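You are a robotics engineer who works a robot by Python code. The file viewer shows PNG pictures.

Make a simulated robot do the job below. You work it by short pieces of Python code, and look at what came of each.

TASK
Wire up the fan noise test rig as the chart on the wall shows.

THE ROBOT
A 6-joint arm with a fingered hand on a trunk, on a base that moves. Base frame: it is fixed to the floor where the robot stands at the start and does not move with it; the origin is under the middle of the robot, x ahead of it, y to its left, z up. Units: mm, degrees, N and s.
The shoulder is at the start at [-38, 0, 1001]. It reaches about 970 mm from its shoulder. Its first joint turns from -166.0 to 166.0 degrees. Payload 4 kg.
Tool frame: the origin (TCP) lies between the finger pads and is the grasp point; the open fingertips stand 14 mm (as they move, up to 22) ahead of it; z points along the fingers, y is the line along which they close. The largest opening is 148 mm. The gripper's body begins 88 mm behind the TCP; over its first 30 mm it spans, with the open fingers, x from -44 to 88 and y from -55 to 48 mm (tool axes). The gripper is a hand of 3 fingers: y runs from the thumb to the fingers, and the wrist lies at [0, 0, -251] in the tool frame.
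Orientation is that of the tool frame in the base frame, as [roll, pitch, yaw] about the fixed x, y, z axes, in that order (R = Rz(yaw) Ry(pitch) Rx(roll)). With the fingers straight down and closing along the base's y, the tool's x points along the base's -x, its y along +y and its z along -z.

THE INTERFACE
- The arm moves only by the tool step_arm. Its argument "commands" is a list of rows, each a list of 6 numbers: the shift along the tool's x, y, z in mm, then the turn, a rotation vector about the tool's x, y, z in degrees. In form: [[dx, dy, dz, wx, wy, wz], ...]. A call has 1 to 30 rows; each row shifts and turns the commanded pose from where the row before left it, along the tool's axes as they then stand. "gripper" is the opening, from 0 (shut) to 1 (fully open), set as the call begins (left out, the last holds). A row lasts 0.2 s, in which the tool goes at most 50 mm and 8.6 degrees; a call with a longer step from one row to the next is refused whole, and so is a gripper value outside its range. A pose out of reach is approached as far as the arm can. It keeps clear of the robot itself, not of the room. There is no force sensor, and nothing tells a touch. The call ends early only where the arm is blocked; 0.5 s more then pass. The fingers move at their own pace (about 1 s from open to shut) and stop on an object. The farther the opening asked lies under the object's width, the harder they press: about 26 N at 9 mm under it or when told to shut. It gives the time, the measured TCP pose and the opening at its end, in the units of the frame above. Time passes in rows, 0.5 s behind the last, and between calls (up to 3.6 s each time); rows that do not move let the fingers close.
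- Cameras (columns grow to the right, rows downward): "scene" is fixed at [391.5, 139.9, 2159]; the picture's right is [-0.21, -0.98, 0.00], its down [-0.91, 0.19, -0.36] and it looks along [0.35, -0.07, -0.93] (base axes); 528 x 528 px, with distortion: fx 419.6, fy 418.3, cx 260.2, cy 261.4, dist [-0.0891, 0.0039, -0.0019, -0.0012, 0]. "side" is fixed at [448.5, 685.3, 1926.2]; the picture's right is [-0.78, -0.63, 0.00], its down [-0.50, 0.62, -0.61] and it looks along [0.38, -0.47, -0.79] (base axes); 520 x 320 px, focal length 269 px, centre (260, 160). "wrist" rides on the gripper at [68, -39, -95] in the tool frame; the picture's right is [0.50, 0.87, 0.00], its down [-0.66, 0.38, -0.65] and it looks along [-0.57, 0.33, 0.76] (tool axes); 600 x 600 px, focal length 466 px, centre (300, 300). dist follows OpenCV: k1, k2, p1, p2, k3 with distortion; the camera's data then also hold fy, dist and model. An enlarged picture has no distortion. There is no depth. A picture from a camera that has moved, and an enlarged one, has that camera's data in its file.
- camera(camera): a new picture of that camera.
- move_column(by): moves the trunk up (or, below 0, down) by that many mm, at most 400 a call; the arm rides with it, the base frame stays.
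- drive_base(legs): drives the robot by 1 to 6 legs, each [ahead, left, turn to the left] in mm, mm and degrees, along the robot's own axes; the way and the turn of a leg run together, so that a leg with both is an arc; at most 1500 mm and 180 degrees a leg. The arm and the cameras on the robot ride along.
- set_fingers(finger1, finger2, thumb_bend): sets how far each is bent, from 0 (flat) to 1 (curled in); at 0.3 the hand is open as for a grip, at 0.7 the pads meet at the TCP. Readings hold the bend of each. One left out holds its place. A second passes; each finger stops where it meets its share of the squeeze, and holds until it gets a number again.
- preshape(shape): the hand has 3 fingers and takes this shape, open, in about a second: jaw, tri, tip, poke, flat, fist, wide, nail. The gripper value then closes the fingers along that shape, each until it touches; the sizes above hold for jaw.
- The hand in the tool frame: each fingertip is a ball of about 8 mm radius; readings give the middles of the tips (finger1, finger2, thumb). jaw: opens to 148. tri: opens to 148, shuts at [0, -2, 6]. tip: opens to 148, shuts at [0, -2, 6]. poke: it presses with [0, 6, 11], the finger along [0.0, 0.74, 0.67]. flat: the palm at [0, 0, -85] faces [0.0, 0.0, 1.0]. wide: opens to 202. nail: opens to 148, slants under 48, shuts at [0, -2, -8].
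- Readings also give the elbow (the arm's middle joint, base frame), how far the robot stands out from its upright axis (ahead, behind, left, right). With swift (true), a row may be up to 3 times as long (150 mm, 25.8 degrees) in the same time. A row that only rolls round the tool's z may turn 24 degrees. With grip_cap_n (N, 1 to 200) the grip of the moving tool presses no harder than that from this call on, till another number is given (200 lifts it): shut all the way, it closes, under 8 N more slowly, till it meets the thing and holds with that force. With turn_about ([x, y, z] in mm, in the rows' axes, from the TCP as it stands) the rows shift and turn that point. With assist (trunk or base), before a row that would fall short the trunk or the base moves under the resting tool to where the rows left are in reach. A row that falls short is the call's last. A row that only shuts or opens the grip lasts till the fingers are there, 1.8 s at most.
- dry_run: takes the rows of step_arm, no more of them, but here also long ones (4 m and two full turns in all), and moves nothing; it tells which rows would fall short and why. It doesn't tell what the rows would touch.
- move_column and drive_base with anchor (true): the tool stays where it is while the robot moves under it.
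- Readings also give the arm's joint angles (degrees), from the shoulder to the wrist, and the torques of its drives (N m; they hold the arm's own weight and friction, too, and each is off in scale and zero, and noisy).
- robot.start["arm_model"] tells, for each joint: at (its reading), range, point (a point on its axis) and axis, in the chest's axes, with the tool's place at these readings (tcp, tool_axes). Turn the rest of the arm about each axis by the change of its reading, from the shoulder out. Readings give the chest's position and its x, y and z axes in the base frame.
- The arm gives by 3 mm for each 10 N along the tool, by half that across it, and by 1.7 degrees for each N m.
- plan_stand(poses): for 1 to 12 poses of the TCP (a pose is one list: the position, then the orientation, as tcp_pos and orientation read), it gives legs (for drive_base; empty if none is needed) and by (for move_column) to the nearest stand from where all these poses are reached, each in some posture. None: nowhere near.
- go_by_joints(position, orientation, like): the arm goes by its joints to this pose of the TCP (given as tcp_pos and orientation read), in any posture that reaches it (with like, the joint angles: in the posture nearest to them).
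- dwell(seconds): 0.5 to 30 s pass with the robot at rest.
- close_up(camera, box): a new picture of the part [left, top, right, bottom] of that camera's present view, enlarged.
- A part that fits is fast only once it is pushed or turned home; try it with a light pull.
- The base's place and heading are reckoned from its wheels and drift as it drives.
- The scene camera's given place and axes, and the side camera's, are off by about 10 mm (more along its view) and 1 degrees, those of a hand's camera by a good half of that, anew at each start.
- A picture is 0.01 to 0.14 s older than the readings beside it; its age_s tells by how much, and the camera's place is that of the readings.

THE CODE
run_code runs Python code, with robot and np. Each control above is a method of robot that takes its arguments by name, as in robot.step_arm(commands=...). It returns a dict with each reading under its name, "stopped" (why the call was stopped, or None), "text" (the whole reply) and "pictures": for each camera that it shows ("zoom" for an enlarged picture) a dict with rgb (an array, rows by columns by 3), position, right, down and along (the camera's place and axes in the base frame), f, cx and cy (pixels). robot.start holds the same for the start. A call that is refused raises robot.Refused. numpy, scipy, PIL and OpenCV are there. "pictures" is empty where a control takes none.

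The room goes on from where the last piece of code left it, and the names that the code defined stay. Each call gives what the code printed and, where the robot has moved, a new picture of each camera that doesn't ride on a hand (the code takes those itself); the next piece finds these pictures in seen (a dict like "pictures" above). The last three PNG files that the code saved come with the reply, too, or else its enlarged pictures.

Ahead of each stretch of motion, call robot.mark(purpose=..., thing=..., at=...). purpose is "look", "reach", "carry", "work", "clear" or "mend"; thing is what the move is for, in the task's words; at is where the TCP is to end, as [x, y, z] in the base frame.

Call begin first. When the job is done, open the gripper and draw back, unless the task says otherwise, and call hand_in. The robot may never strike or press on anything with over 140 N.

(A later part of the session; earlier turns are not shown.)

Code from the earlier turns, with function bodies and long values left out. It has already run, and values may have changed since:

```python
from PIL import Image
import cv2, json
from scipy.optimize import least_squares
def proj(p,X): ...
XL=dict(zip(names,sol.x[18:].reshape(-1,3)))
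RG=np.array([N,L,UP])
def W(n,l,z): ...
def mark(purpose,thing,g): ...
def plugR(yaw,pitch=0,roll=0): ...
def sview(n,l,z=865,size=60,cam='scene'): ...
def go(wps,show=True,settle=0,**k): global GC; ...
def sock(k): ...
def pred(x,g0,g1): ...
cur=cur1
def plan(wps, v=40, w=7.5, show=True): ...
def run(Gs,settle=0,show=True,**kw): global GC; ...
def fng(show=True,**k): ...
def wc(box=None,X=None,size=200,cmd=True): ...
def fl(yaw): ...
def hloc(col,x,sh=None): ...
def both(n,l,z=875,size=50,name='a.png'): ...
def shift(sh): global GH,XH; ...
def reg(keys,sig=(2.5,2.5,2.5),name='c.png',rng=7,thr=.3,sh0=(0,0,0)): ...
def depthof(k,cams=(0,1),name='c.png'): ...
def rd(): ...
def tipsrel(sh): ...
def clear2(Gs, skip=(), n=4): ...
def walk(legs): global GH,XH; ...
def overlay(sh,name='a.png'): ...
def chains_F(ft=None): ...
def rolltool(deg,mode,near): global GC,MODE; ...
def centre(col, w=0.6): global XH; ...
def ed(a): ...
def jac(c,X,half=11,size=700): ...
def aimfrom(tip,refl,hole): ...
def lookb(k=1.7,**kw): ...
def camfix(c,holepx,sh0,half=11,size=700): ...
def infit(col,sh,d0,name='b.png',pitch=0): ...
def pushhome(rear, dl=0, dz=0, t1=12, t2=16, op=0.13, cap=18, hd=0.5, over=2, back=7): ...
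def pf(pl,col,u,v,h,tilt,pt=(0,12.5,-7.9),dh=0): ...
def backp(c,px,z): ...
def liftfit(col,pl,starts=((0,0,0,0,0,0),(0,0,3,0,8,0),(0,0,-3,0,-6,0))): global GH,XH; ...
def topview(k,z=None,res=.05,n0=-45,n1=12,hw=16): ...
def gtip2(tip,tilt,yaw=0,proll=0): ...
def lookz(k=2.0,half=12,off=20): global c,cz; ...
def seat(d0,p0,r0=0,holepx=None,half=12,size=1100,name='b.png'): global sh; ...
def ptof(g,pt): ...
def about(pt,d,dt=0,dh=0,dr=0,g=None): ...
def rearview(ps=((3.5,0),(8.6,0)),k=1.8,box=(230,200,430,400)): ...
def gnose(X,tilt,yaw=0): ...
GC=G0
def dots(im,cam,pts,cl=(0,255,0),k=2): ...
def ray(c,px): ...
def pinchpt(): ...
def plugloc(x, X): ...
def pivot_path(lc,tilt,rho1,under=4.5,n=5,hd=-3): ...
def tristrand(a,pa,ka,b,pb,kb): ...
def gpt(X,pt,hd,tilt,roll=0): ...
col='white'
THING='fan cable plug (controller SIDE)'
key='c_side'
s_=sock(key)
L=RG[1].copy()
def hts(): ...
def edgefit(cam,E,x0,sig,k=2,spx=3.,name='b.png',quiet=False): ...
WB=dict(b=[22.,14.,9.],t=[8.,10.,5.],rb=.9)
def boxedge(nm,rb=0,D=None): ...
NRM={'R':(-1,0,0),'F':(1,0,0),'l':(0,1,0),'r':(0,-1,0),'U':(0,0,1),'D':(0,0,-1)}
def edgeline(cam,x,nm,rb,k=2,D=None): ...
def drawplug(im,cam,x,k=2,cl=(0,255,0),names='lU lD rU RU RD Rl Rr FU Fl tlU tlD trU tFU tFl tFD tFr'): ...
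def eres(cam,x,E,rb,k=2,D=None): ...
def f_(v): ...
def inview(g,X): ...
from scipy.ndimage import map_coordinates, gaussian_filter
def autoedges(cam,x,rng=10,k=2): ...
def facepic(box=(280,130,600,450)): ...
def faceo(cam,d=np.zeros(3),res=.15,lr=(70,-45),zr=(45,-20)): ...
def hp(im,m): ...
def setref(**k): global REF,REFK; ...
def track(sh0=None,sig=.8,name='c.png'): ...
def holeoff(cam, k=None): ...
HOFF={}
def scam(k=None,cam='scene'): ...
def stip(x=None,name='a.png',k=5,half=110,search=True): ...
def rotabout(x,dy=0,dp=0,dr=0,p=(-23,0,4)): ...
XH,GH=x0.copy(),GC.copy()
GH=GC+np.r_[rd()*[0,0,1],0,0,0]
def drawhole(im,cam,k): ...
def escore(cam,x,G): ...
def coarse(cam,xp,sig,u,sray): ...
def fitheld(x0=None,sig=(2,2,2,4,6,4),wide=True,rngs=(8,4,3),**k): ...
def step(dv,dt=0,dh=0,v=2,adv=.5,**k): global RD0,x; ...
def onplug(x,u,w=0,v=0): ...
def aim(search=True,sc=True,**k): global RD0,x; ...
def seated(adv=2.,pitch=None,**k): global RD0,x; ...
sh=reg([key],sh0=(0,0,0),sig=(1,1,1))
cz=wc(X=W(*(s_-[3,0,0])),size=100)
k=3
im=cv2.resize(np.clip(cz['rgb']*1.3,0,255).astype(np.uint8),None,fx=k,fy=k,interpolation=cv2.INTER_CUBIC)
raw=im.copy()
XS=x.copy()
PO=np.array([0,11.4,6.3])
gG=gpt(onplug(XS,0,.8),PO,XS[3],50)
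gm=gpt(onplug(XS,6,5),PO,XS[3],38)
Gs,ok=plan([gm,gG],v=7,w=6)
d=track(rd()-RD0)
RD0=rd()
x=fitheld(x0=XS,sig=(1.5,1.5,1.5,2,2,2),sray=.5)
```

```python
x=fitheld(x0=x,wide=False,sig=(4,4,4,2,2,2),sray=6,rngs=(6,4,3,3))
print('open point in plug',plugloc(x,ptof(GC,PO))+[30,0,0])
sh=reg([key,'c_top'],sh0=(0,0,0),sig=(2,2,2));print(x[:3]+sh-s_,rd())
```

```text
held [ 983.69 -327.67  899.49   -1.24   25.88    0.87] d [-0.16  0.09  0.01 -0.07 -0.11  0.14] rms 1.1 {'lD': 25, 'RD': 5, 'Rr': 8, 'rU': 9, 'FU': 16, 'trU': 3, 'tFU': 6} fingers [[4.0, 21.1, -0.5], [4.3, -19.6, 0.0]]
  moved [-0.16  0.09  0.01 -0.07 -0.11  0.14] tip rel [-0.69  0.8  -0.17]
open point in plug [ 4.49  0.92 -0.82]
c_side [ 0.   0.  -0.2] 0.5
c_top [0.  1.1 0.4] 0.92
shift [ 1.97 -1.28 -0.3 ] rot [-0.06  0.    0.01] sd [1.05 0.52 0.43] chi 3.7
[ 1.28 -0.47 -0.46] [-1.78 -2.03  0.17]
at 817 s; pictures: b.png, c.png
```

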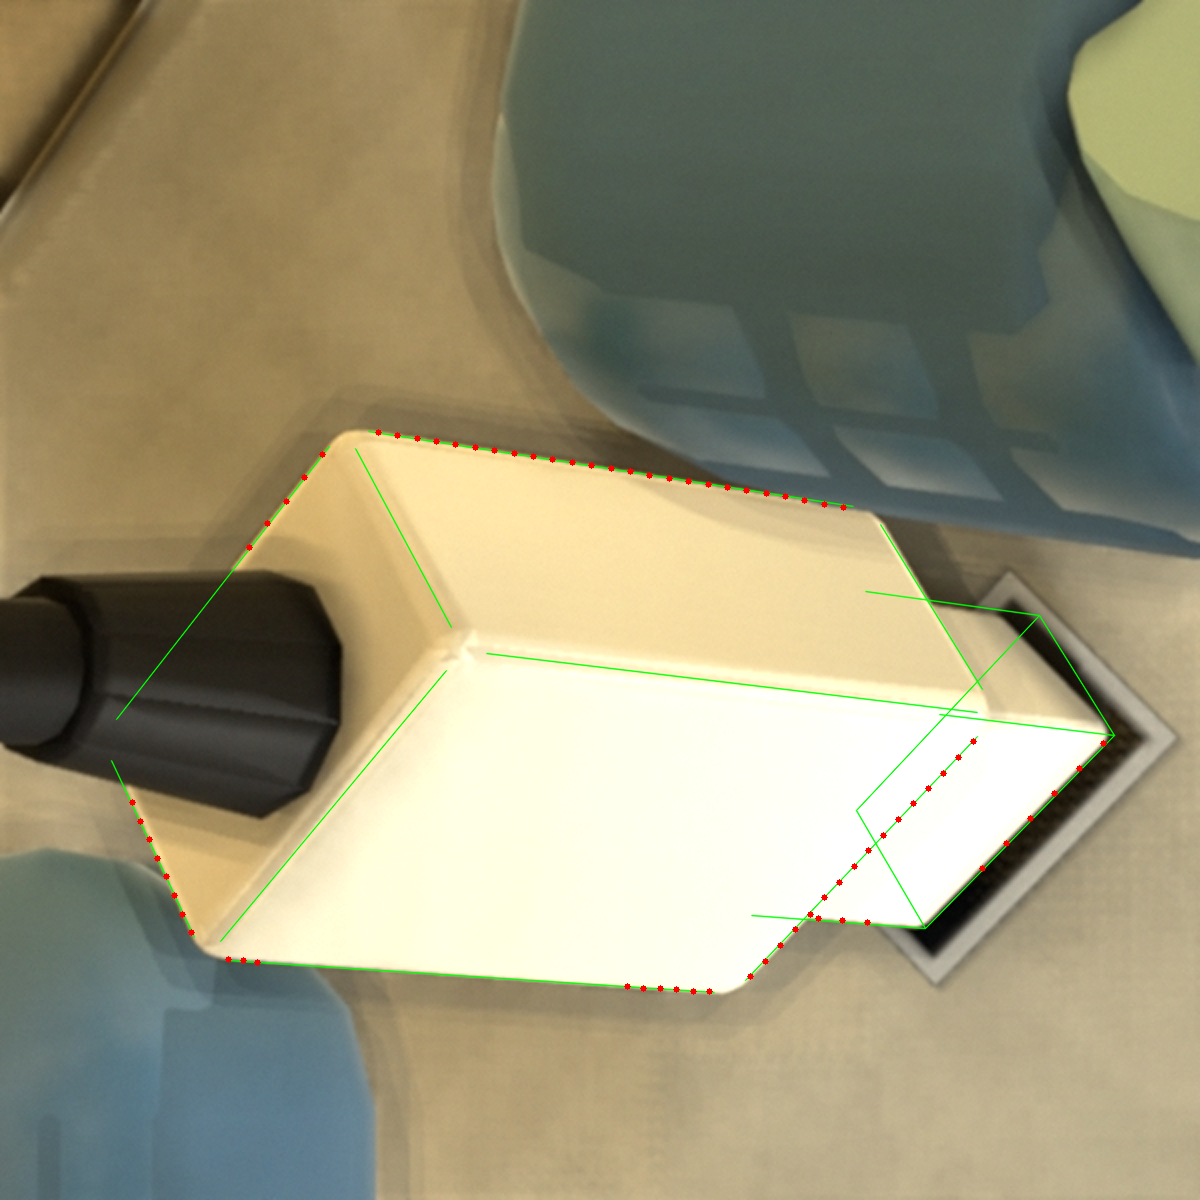

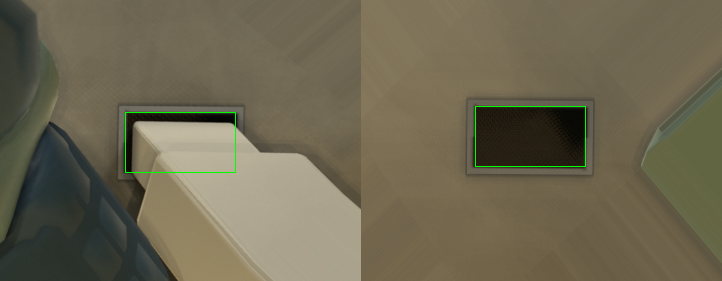

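```python
shift(sh);RD0=rd();x=pred(XH,GH,GC);XS=x.copy();setref()
gG=gpt(onplug(XS,-.5,.8),PO,XS[3],50);go([gG],cmd=True,v=4)
d=track(rd()-RD0);shift(d);RD0=rd()
x=fitheld(x0=XS,sig=(1.5,1.5,1.5,2,2,2),sray=2)
o_=plugloc(x,ptof(GC,PO))+[30,0,0];print('open point in plug',o_)
if -1.3<o_[0]<.8 and abs(o_[1])<1.2 and -.7<o_[2]<2:
    XS=x.copy();fng(a=.74,b=.74);d=track(rd()-RD0);shift(d);RD0=rd()
    x=fitheld(x0=XS+[-2.3,0,-3,0,-2,0],sig=(2,1.5,2,3,5,3),sray=.5)
```

```text
t 817.5 g [ 941.62 -329.3   894.2    -1.63   49.5    -0.6 ] err [-2.8  -1.24  1.39 -0.39 -0.5  -0.6 ] q [ 32.6  19.3  95.4  77.7  27.8 -91.8] tips [[20.2, 11.5, 5.6], [-20.5, 11.9, 6.0]]
track [ 0.02 -0.46  0.22] ncc 0.992 prior [1.05 1.52 0.73] | tip rel [-3.89 -1.59 -0.97] sight hit [-3.68 -1.42]
held [ 985.41 -328.78  899.19   -1.37   25.68    0.91] d [-0.18  0.08 -0.14 -0.34 -0.72 -0.14] rms 1.4 {'lD': 5, 'RD': 5, 'Rr': 8, 'rU': 9, 'FU': 16, 'trU': 4, 'tFU': 8} fingers [[-0.8, 19.5, 1.2], [-0.2, -21.2, 1.6]]
  moved [-0.25  0.17 -0.01 -0.13 -0.2   0.04] tip rel [ 1.03 -0.31 -0.47]
open point in plug [-0.14 -0.68  0.78]
t 818.7 bend [0.71, 0.71, 1.0] [[8.3, 2.2, 3.1], [-7.9, 2.7, 3.9], [0.1, 28.6, -39.8]] w 36.1
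track [-0.16  0.16 -0.11] ncc 0.986 prior [ 0.03  0.1  -0.3 ] | tip rel [ 0.87 -0.15 -0.58] sight hit [ 0.29 -0.49]
held [ 983.87 -329.96  894.83   -6.62   18.7     0.12] d [-0.08  0.04  0.05  0.17  0.25  0.15] rms 0.7 {'rU': 9, 'FU': 4, 'trU': 1} fingers [[-8.0, 5.8, -1.1], [-5.7, -10.3, -2.0]]
  moved [ 0.76 -1.18 -1.36 -5.25 -4.98 -0.79] tip rel [-0.51 -1.49 -4.83]
at 819 s; pictures: scene, side, c.png, b.png
```

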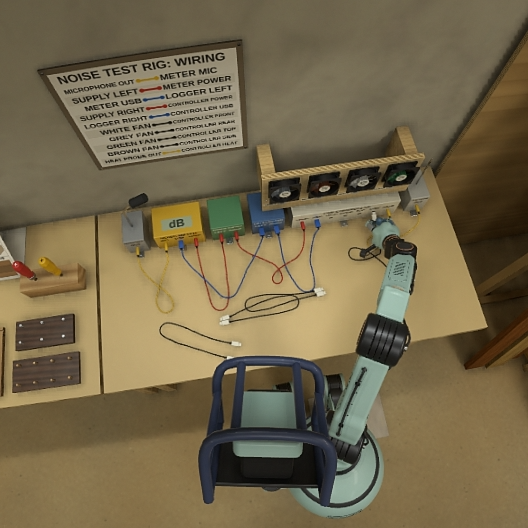

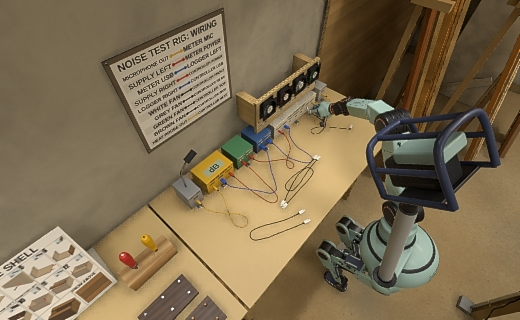

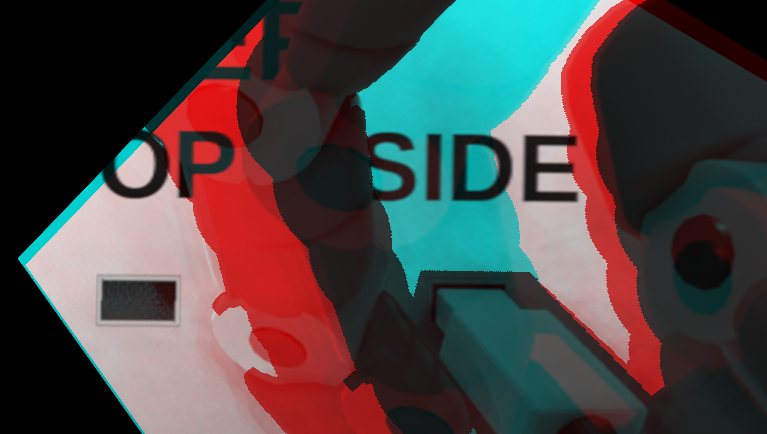

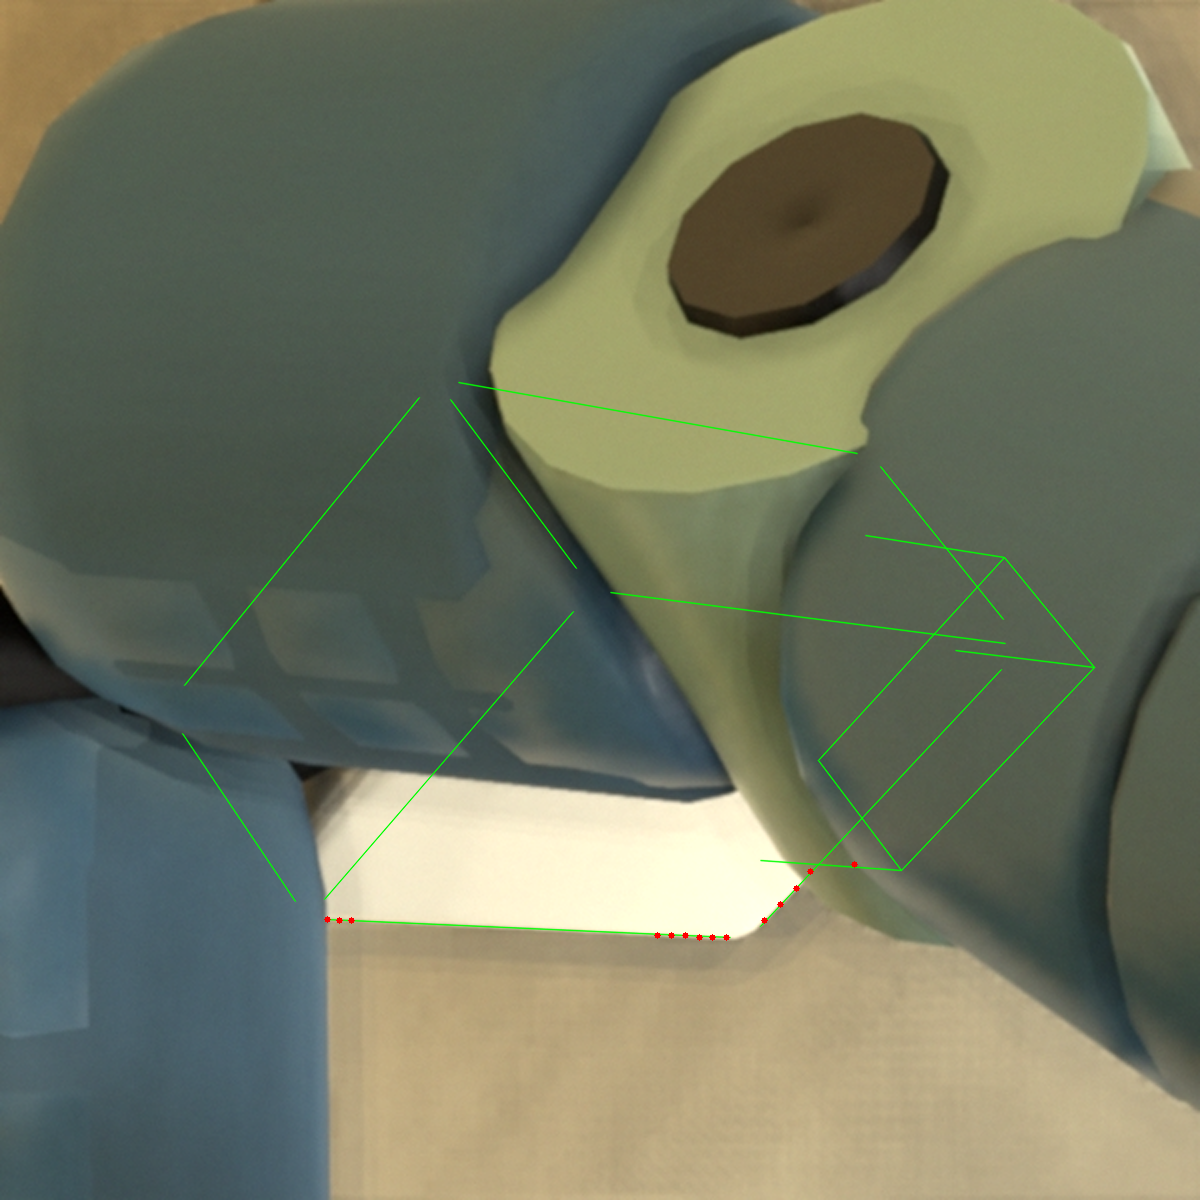

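```python
both(s_[0]-15,s_[1],s_[2],16,name='a.png');print(tipsrel(np.zeros(3)))
c_=scam();k=4;big=cv2.resize(np.clip(c_['rgb']*1.25,0,255).astype(np.uint8),None,fx=k,fy=k,interpolation=cv2.INTER_CUBIC);drawplug(big,c_,x,k);drawhole(big,c_,k);Image.fromarray(big[600:1600,500:1600]).save('c.png')
```

```text
[[-34.82   8.29 -17.93]
 [-34.24  -7.92 -18.07]
 [-50.89   0.44  29.87]]
at 819 s; pictures: a.png, c.png
```

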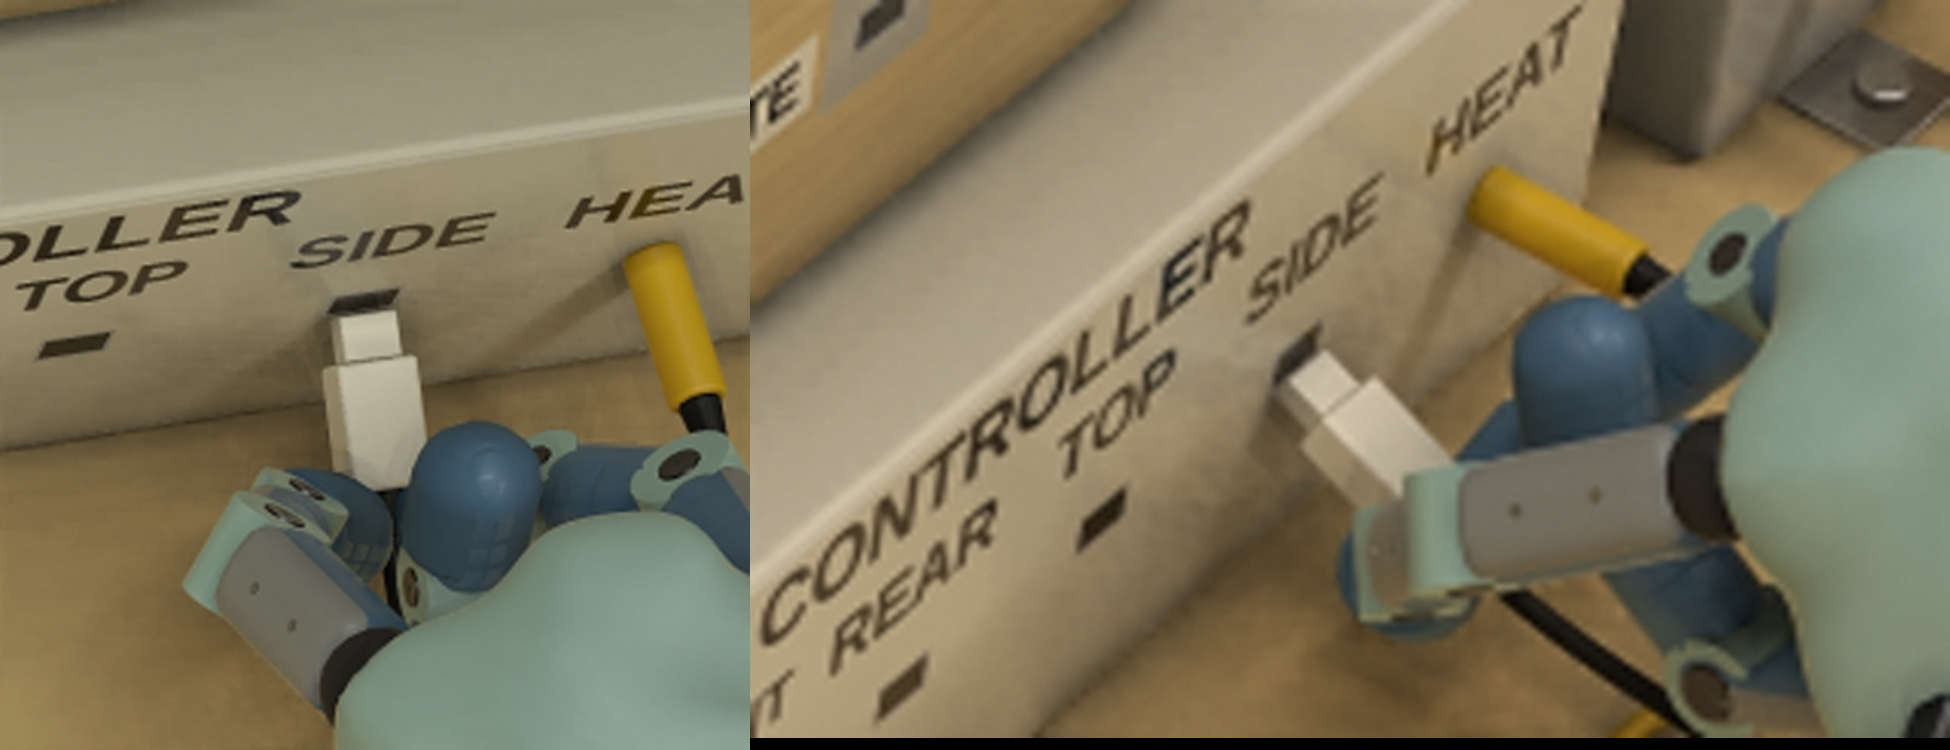

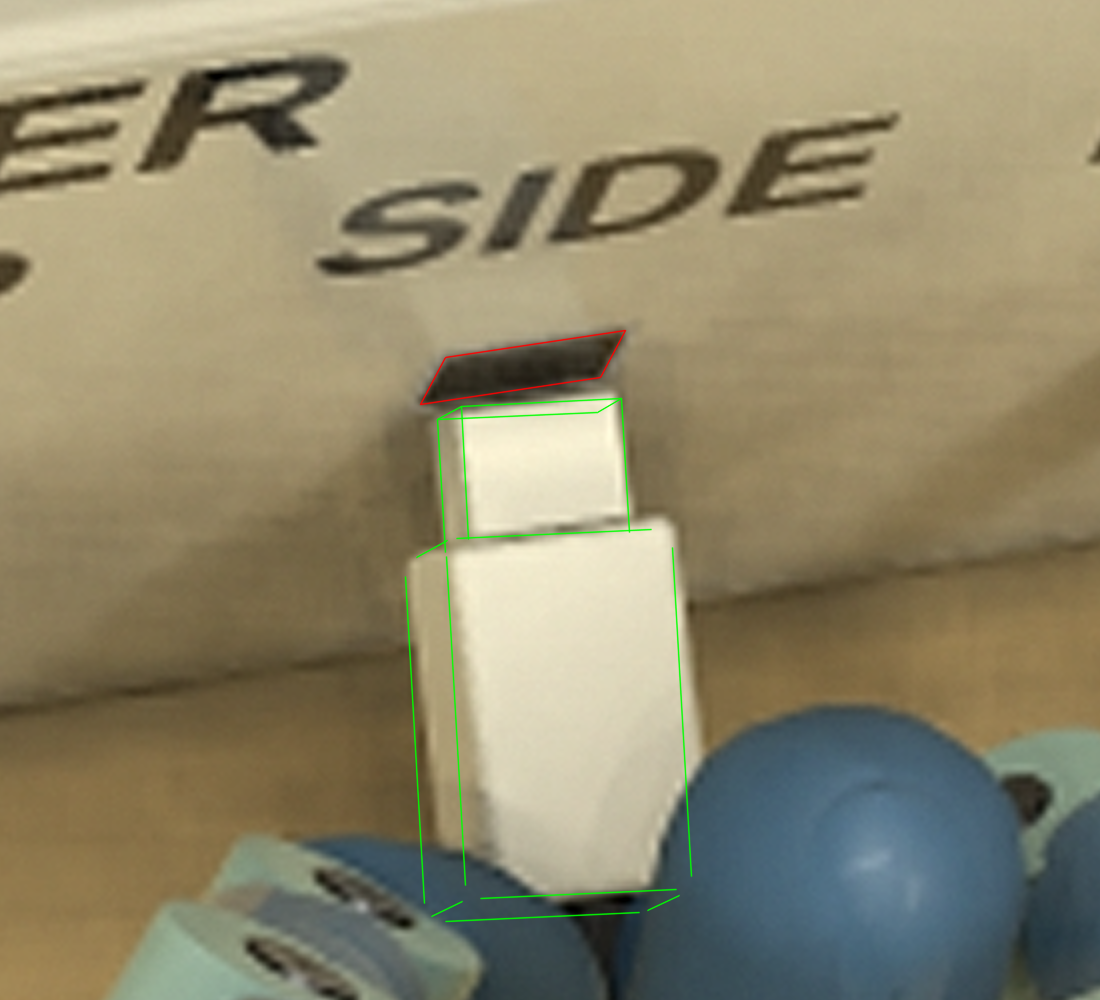

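```python
ALLE='lU lD rU rD RU RD Rl Rr FU FD Fl Fr tlU tlD trU trD tFU tFD tFl tFr'.split()
def hidden(P,C_,x):
    # is P behind the plug's body as seen from C_
    Rm=plugR(*x[3:]);o=W(*x[:3]);p=(P-o)@Rm;c_=(C_-o)@Rm;lo=np.array([-29.6,-6.6,-4.1]);hi=np.array([-8.4,6.6,4.1]);d=c_-p
    t0=(lo-p)/d;t1=(hi-p)/d;return np.minimum(t0,t1).max(-1)<np.maximum(t0,t1).min(-1) if False else (np.minimum(t0,t1).max(-1)<np.maximum(t0,t1).min(-1))&(np.maximum(t0,t1).min(-1)>0)
def gedges(cam,x,rmm,face=None):
    sc=cam['f']/np.linalg.norm(W(*x[:3])-cam['position']);rng=max(rmm*sc,1.5);sm=max(.7,sc*.05);im=gaussian_filter(cam['rgb'].astype(float),(sm,sm,0));H_,W_=im.shape[:2]
    Rm=plugR(*x[3:]);o=W(*x[:3]);E={};off=max(2.5,.45*sc)
    for nm in ALLE:
        q=nm[-2:];P_=o+boxedge(nm,0)@Rm.T;v=P_.mean(0)-cam['position'];v/=np.linalg.norm(v);d1,d2=(Rm@NRM[q[0]])@v,(Rm@NRM[q[1]])@v
        if min(d1,d2)>-.12: continue
        sil=d1*d2<0
        if not sil and max(d1,d2)>-.15: continue
        a,b=edgeline(cam,x,nm,WB['rb'],1);ln=np.linalg.norm(b-a)
        if ln<6: continue
        d=(b-a)/ln;nv=np.array([-d[1],d[0]]);ctr=proj(cam,o+Rm@([-4,0,0] if nm[0]=='t' else [-19,0,0]));nv*=np.sign(nv@(a-ctr));pts=[]
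        for t_ in np.linspace(.08,.92,int(np.clip(ln/sc/1.3,3,14))):
            X=P_[0]+t_*(P_[1]-P_[0]);p=a+t_*(b-a)
            if nm[0]=='t' and (hidden(X,cam['position'],x) or (face is not None and (RG@X)[0]>face-.4)): continue
            if not (8<p[0]<W_-8 and 8<p[1]<H_-8): continue
            ss=np.arange(-rng-off-1,rng+off+1.01,.25);pr=np.mean([[map_coordinates(im[...,ch],[p[1]+ss*nv[1]+o_*d[1],p[0]+ss*nv[0]+o_*d[0]],order=1,mode='nearest') for ch in range(3)] for o_ in np.linspace(-1,1,3)*max(1,.2*sc)],0)
            g=np.linalg.norm(np.gradient(pr,axis=1),axis=0)*4*sm;g[np.abs(ss)>rng]=0;g*=np.exp(-.5*(ss/rng)**2);i=g.argmax();inn=pr[:,max(0,i-int(off*4))];out=pr[:,min(len(ss)-1,i+int(off*4))]
            white=lambda c_:c_[0]>85 and c_[0]>c_[2]+4 and c_[0]>c_[1]-3
            if g[i]<(1.5 if sil else 2.5) or not white(inn) or abs(ss[i])>rng-.3: continue
            if not white(out) and out.max()>45 and (out[2]>out[0] or out[1]>out[0]+2) and not(cam.get('P') is not None and nm in('Rr',)): continue
            pts.append(p+ss[i]*nv)
        if pts: E[nm]=(pts,1 if sil else .4)
    return E,sc
def gfit(x0,cams='sS',sig=(2,2,2,4,5,4),rmm=(1.5,.9,.5,.35),face=None,name='a.png',upd=True,wsh=.35):
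    global XH,GH,GCAMS,x
    xp=np.array(x0,float);ctr=xp[:3]+RG@plugR(*xp[3:])@[-15,0,0];Cs=[]
    for ch in cams:
        if ch=='w': Cs.append(wc(X=W(*ctr),size=150))
        else:
            nm='scene' if ch=='s' else 'side';c_=sview(*ctr,14,nm)
            if (key,nm) in HOFF and np.linalg.norm(xp[:3]-s_)<60: c_['cx']+=HOFF[key,nm][0];c_['cy']+=HOFF[key,nm][1]
            Cs.append(c_)
    v=np.r_[xp,0,0,0];cen=lambda x:x[:3]+RG@plugR(*x[3:])@[-15,0,0];xof=lambda v,c_:v[:6]+(np.r_[v[6:],0,0,0] if 'P' in c_ else 0)
    for r_ in rmm:
        Es=[gedges(c_,xof(v,c_),r_,face) for c_ in Cs]
        f=lambda v:np.r_[np.concatenate([eres(c_,xof(v,c_),E,WB['rb'],1)/np.hypot(.07*sc,.45) for c_,(E,sc) in zip(Cs,Es)]),(cen(v[:6])-cen(xp))/sig[:3],(v[3:6]-xp[3:])/sig[3:],v[6:]/wsh]
        o=least_squares(f,v,loss='soft_l1');v=o.x
    x=v[:6];V=[]
    for c_,(E,sc) in zip(Cs,Es):
        k=max(1,round(15/sc));big=cv2.resize(np.clip(c_['rgb']*1.25,0,255).astype(np.uint8),None,fx=k,fy=k,interpolation=cv2.INTER_CUBIC);drawplug(big,c_,xof(v,c_),k,names='lU lD rU RU Rl FU Fl tlU tlD trU tFU tFl')
        if np.linalg.norm(x[:3]-s_)<60: drawhole(big,c_,k) if 'P' not in c_ else None
        for nm,(pts,_) in E.items():
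            for p in pts: cv2.circle(big,tuple((p*k+(k-1)/2).round().astype(int).tolist()),2,(255,0,255),-1)
        cx,cy=(proj(c_,W(*cen(x)))*k).astype(int);big=np.pad(big,((400,400),(400,400),(0,0)));V.append(big[cy+50:cy+750,cx+80:cx+720])
    Image.fromarray(np.hstack(V)).save(name);GCAMS=Cs;sd=np.sqrt(np.diag(np.linalg.inv(o.jac.T@o.jac)))
    print('plug rel',x[:3]-s_,'ypr',x[3:],'sd',sd[:6].round(2),'n',[sum(len(p[0]) for p in E.values()) for E,_ in Es],'wrist off',v[6:] if 'w' in cams else '')
    if upd: XH,GH=x.copy(),GC.copy()
    return x
c_=sview(s_[0]-8,s_[1],s_[2],14,'side');print(holeoff(c_,'c_top'),holeoff(sview(s_[0]-8,s_[1]+20,s_[2],14),'c_top'));HOFF['c_side','side']=holeoff(c_,'c_top')[0]
x=gfit(np.r_[s_+[-.5,-1.5,-4.8],-3,20,0],'sSw');print(hloc(col,x,np.zeros(3)))
```

```text
(array([-2.2,  1.2]), np.float32(0.96081704)) (array([-2.4,  0.2]), np.float32(0.9785839))
plug rel [-1.3  -0.32 -2.67] ypr [-1.17 23.38  1.49] sd [0.05 0.06 0.1  0.23 0.31 0.47] n [74, 71, 14] wrist off [ 0.01  0.03 -1.2 ]
[[-7.39  7.9  -0.85]
 [-6.6  -8.31 -0.91]
 [-7.63 -0.07 11.67]]
at 819 s; pictures: a.png
```

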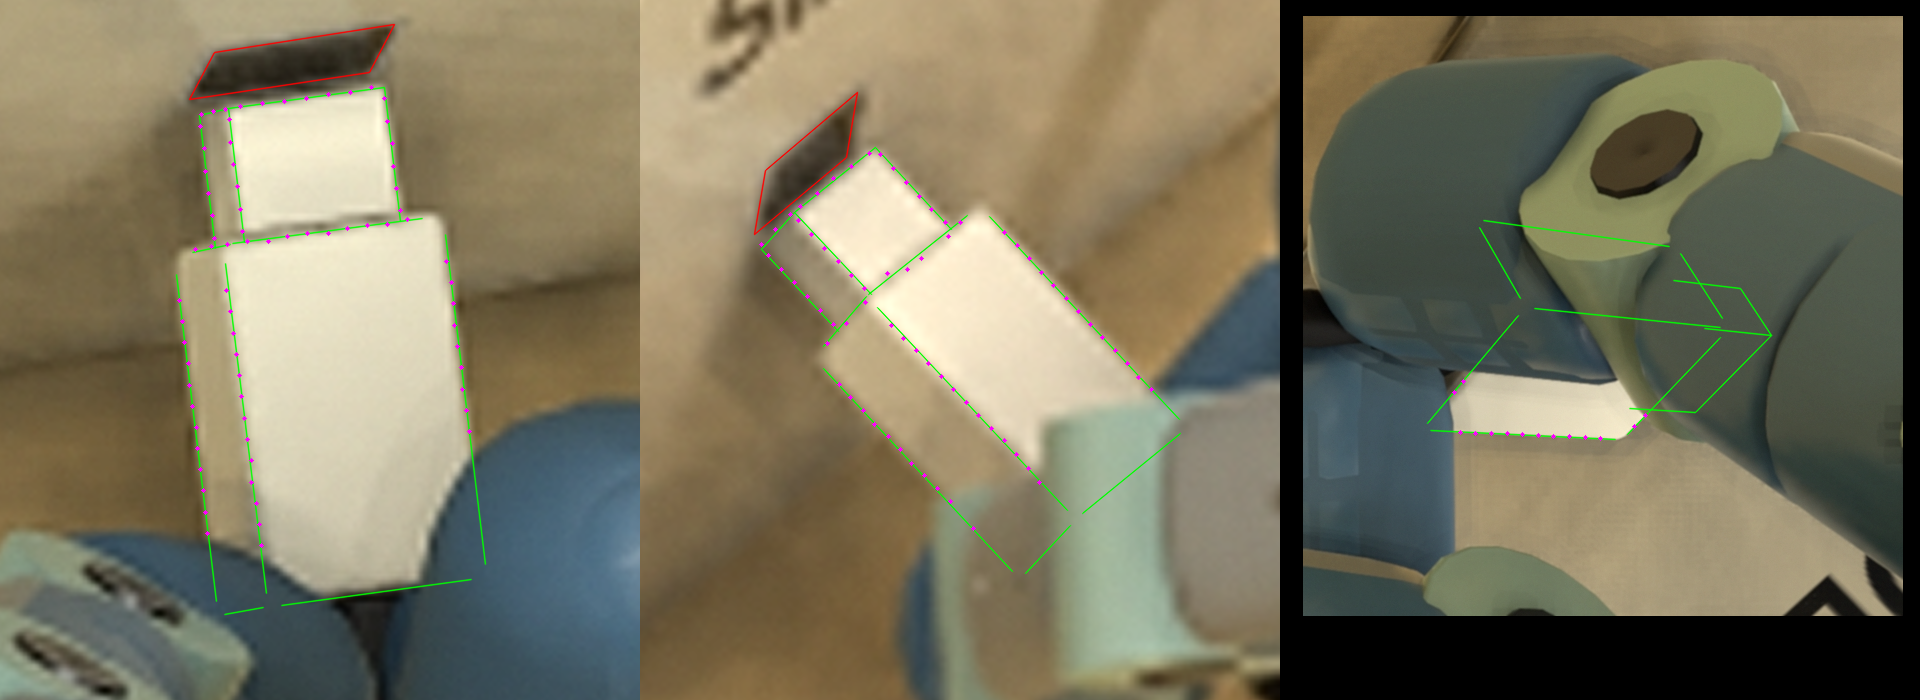

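```python
XL['c_top']=XL['c_top']+.6*L
HOFF['c_side','side']=holeoff(c_,'c_top')[0];print(HOFF)
x=gfit(x,'sS',rmm=(.6,.4));x1=x.copy()
g=gtip2(s_+[-2.0,0,.3],46,yaw=0);go([g],cmd=True,v=2,w=3)
d=track(rd()-RD0);shift(d);RD0=rd();xp=pred(XH,GH,GC);print('expected',xp[:3]-s_,xp[3:],cur['fingertips'])
x=gfit(xp,'sS',rmm=(2.5,1.5,.9,.5,.35));print(hloc(col,x,np.zeros(3)))
```

```text
{('c_side', 'scene'): array([0. , 0.2]), ('c_side', 'side'): array([-1.2,  0.4])}
plug rel [-1.   -0.52 -3.28] ypr [-0.9  23.87  1.26] sd [0.05 0.08 0.14 0.3  0.52 0.49] n [74, 73] wrist off 
t 820.1 g [ 941.18 -329.52  900.75   -1.23   45.6    -1.5 ] err [-1.95 -1.34  1.52 -0.47 -0.4  -0.29] q [ 32.1  19.   92.5  63.6  28.4 -78.7] tips [[8.3, 2.2, 3.1], [-7.9, 2.7, 3.9]]
track [ 0.48 -0.06  0.65] ncc 0.953 prior [ 0.68 -0.5   0.53] | tip rel [-1.52 -0.06  0.95] sight hit [-0.85  0.66]
expected [-1.52 -0.06  0.95] [-0.   19.85  0.  ] [[8.3, 2.2, 3.1], [-7.9, 2.7, 3.9], [0.1, 28.6, -39.8]]
plug rel [-1.11  0.15  0.78] ypr [ 0.46 21.51  0.42] sd [0.05 0.08 0.14 0.29 0.52 0.49] n [74, 69] wrist off 
[[-7.62  8.37  1.44]
 [-7.03 -7.85  1.49]
 [-7.49  0.5  14.02]]
at 820 s; pictures: scene, side, c.png, a.png
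```

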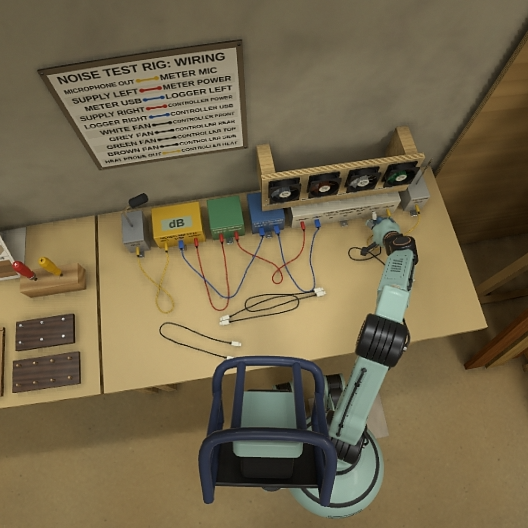

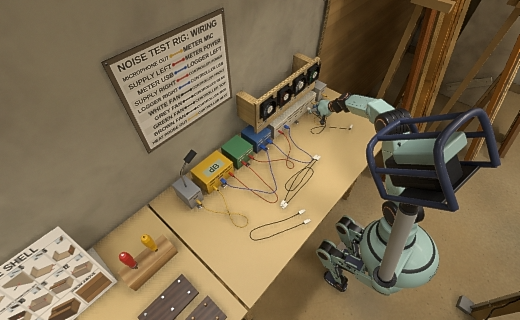

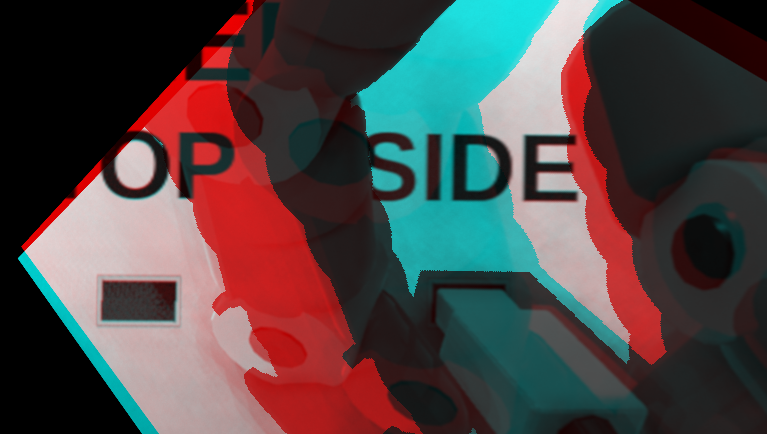

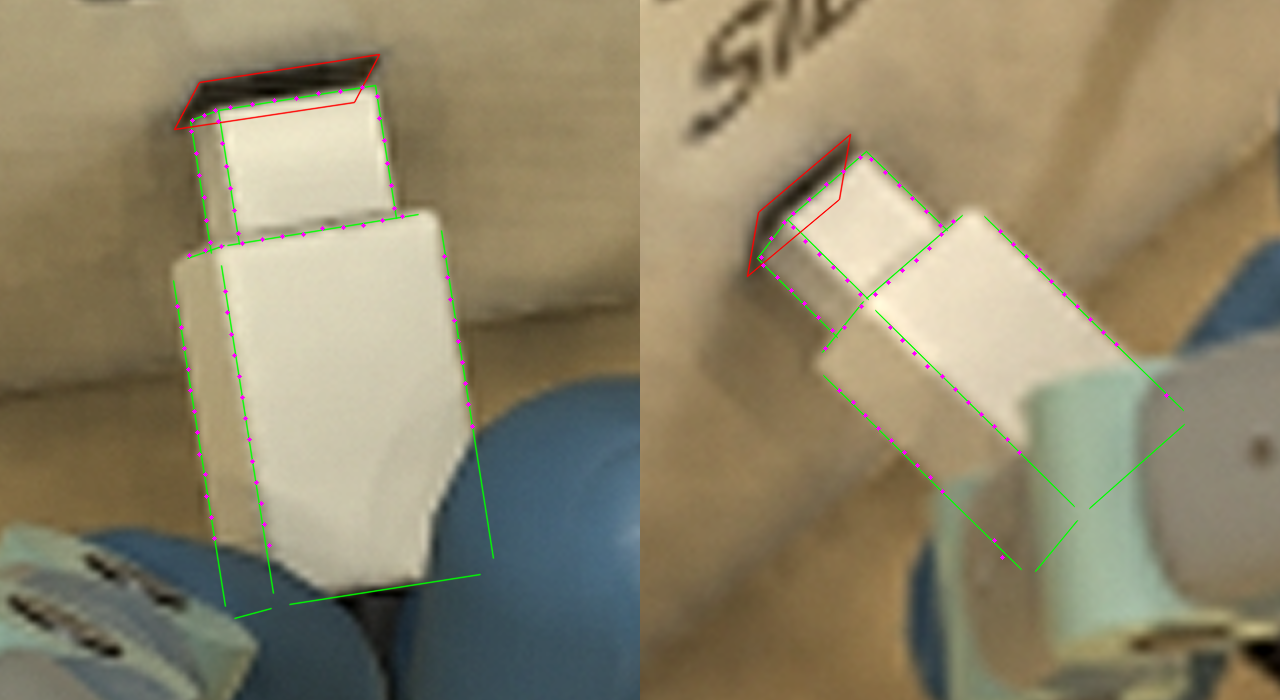

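```python
g=gtip2(s_+[-.9,0,0.1],29,yaw=0);go([g],cmd=True,v=5,w=5)
d=track(rd()-RD0);shift(d);RD0=rd();xp=pred(XH,GH,GC);print('expected',xp[:3]-s_,xp[3:],cur['fingertips'])
x=gfit(xp,'sS',rmm=(2.,1.2,.8,.5,.35),face=s_[0]);print(hloc(col,x,np.zeros(3)))
cz=wc(X=W(*(s_-[12,0,0])),size=130);im=cv2.resize(np.clip(cz['rgb']*1.3,0,255).astype(np.uint8),None,fx=2,fy=2,interpolation=cv2.INTER_CUBIC);drawplug(im,cz,x,2);drawhole(im,cz,2);Image.fromarray(im).save('b.png')
```

```text
t 821.6 g [ 942.5  -329.27  911.8    -1.43   28.6    -2.8 ] err [-2.9  -1.3   0.98 -0.58 -0.4  -0.87] q [ 29.1  22.7  75.7  23.3  44.8 -39.4] tips [[8.3, 2.2, 3.1], [-7.9, 2.7, 3.9]]
track [-0.76  0.02 -0.22] ncc 0.962 prior [-0.47 -0.02  0.11] | tip rel [-1.66  0.02 -0.12] sight hit [-0.95 -0.99]
expected [-1.66  0.02 -0.12] [0.   4.51 0.  ] [[8.3, 2.2, 3.1], [-7.9, 2.7, 3.9], [0.1, 28.6, -39.8]]
plug rel [-1.3  -0.48 -0.76] ypr [-0.98  2.97 -0.18] sd [0.07 0.08 0.16 0.36 0.51 0.69] n [45, 48] wrist off 
[[-8.11  8.23  1.14]
 [-7.25 -7.97  1.13]
 [-8.19  0.31 13.68]]
at 822 s; pictures: scene, side, c.png, a.png, b.png
```

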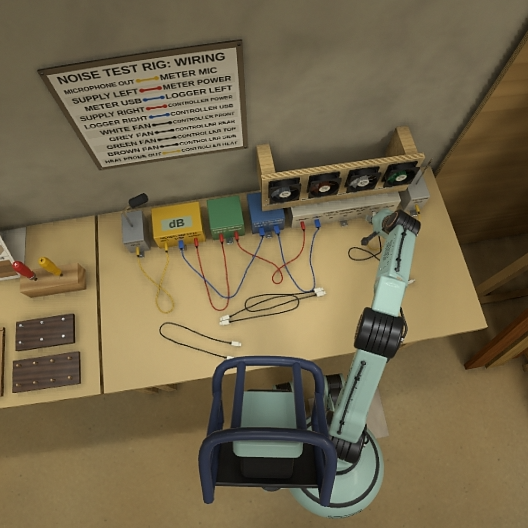

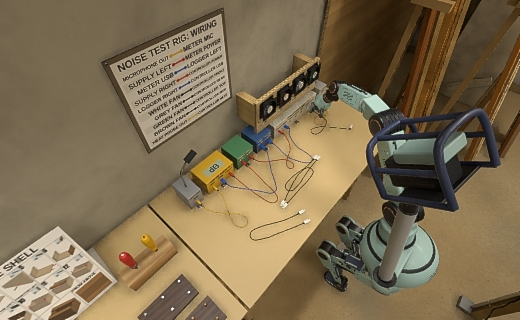

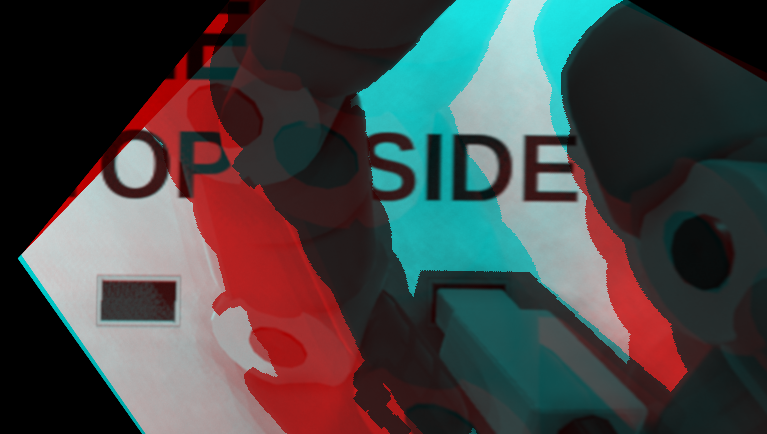

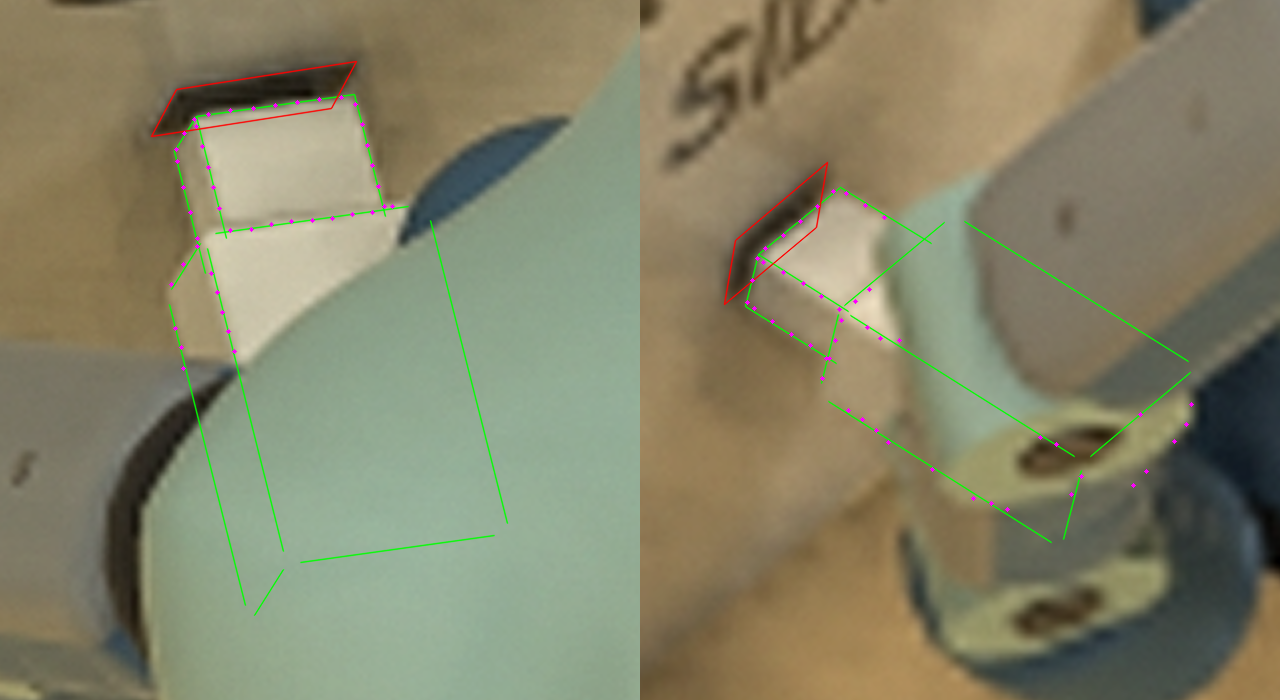

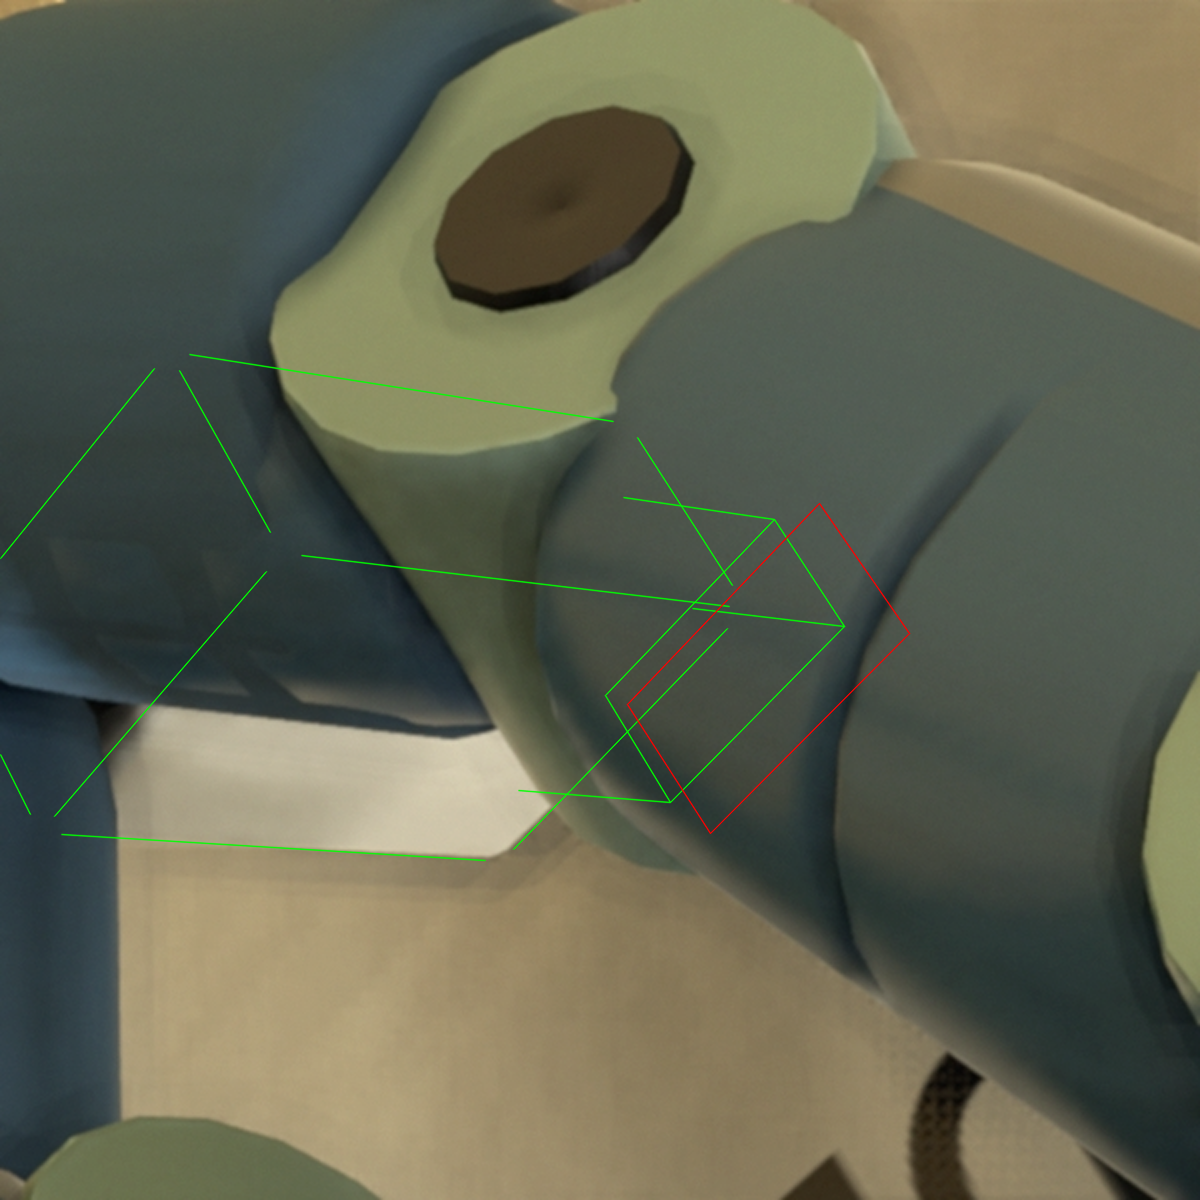

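```python
g0=gtip2(s_+[-.4,0,.1],29,yaw=-.3);g=gtip2(s_+[5,0,.9],29,yaw=-.3)
go([g0,g],cmd=True,v=2)
def inplug(dep=None,pitch=None,cams='sSw',**k):
    global RD0,x
    d=track(rd()-RD0);shift(d);RD0=rd();xb=pred(XH,GH,GC);print('rigid',xb[:3]-s_,xb[3:])
    rear=tipsrel(np.zeros(3))[:2].mean(0)+s_;dep=rear[0]+HOLD-s_[0] if dep is None else dep;tip=s_+[dep,0,0];v_=tip-rear
    xb=np.r_[tip,np.degrees(np.arctan2(v_[1],v_[0])),np.degrees(np.arctan2(v_[2]+HOLDZ,v_[0])) if pitch is None else pitch,0];print('guess',xb[:3]-s_,xb[3:])
    x=gfit(xb,cams,rmm=(1.5,1.,.7,.5,.35),face=s_[0],sig=(2,.4,.4,2,3,1),**k);print(cur['joint torques'],cur['fingertips'],clear2([GC])[:2])
HOLD=37.6;HOLDZ=1.1
inplug()
```

```text
t 823.3 g [ 946.03 -328.57  913.09   -0.83   28.2    -2.2 ] err [-4.9  -0.6   0.82 -0.67 -0.8  -0.44] q [ 29.   23.9  73.2  23.1  46.7 -39. ] tips [[8.1, 1.3, 4.0], [-8.0, 0.5, 3.4]]
track [-1.15  0.52 -0.49] ncc 0.876 prior [-2.76  0.72 -0.38] | tip rel [3.85 0.52 0.41] sight hit [2.73 2.43]
rigid [3.85 0.52 0.41] [-0.3   2.97 -0.  ]
guess [2.91 0.   0.  ] [-1.02  3.67  0.  ]
plug rel [ 1.54  0.18 -0.03] ypr [-2.1   2.25  0.22] sd [0.11 0.09 0.16 0.47 0.37 0.71] n [21, 28, 16] wrist off [ 0.02 -0.1   0.02]
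[2.47, -21.26, 0.45, -8.74, 0.81, -1.17, 0.09] [[8.1, 1.3, 4.0], [-8.0, 0.5, 3.4], [-0.2, 28.3, -41.1]] [(20.6, 'c_heat', 'f2dip'), (22.4, 'device', 'thtip')]
at 823 s; pictures: scene, side, c.png, a.png
```

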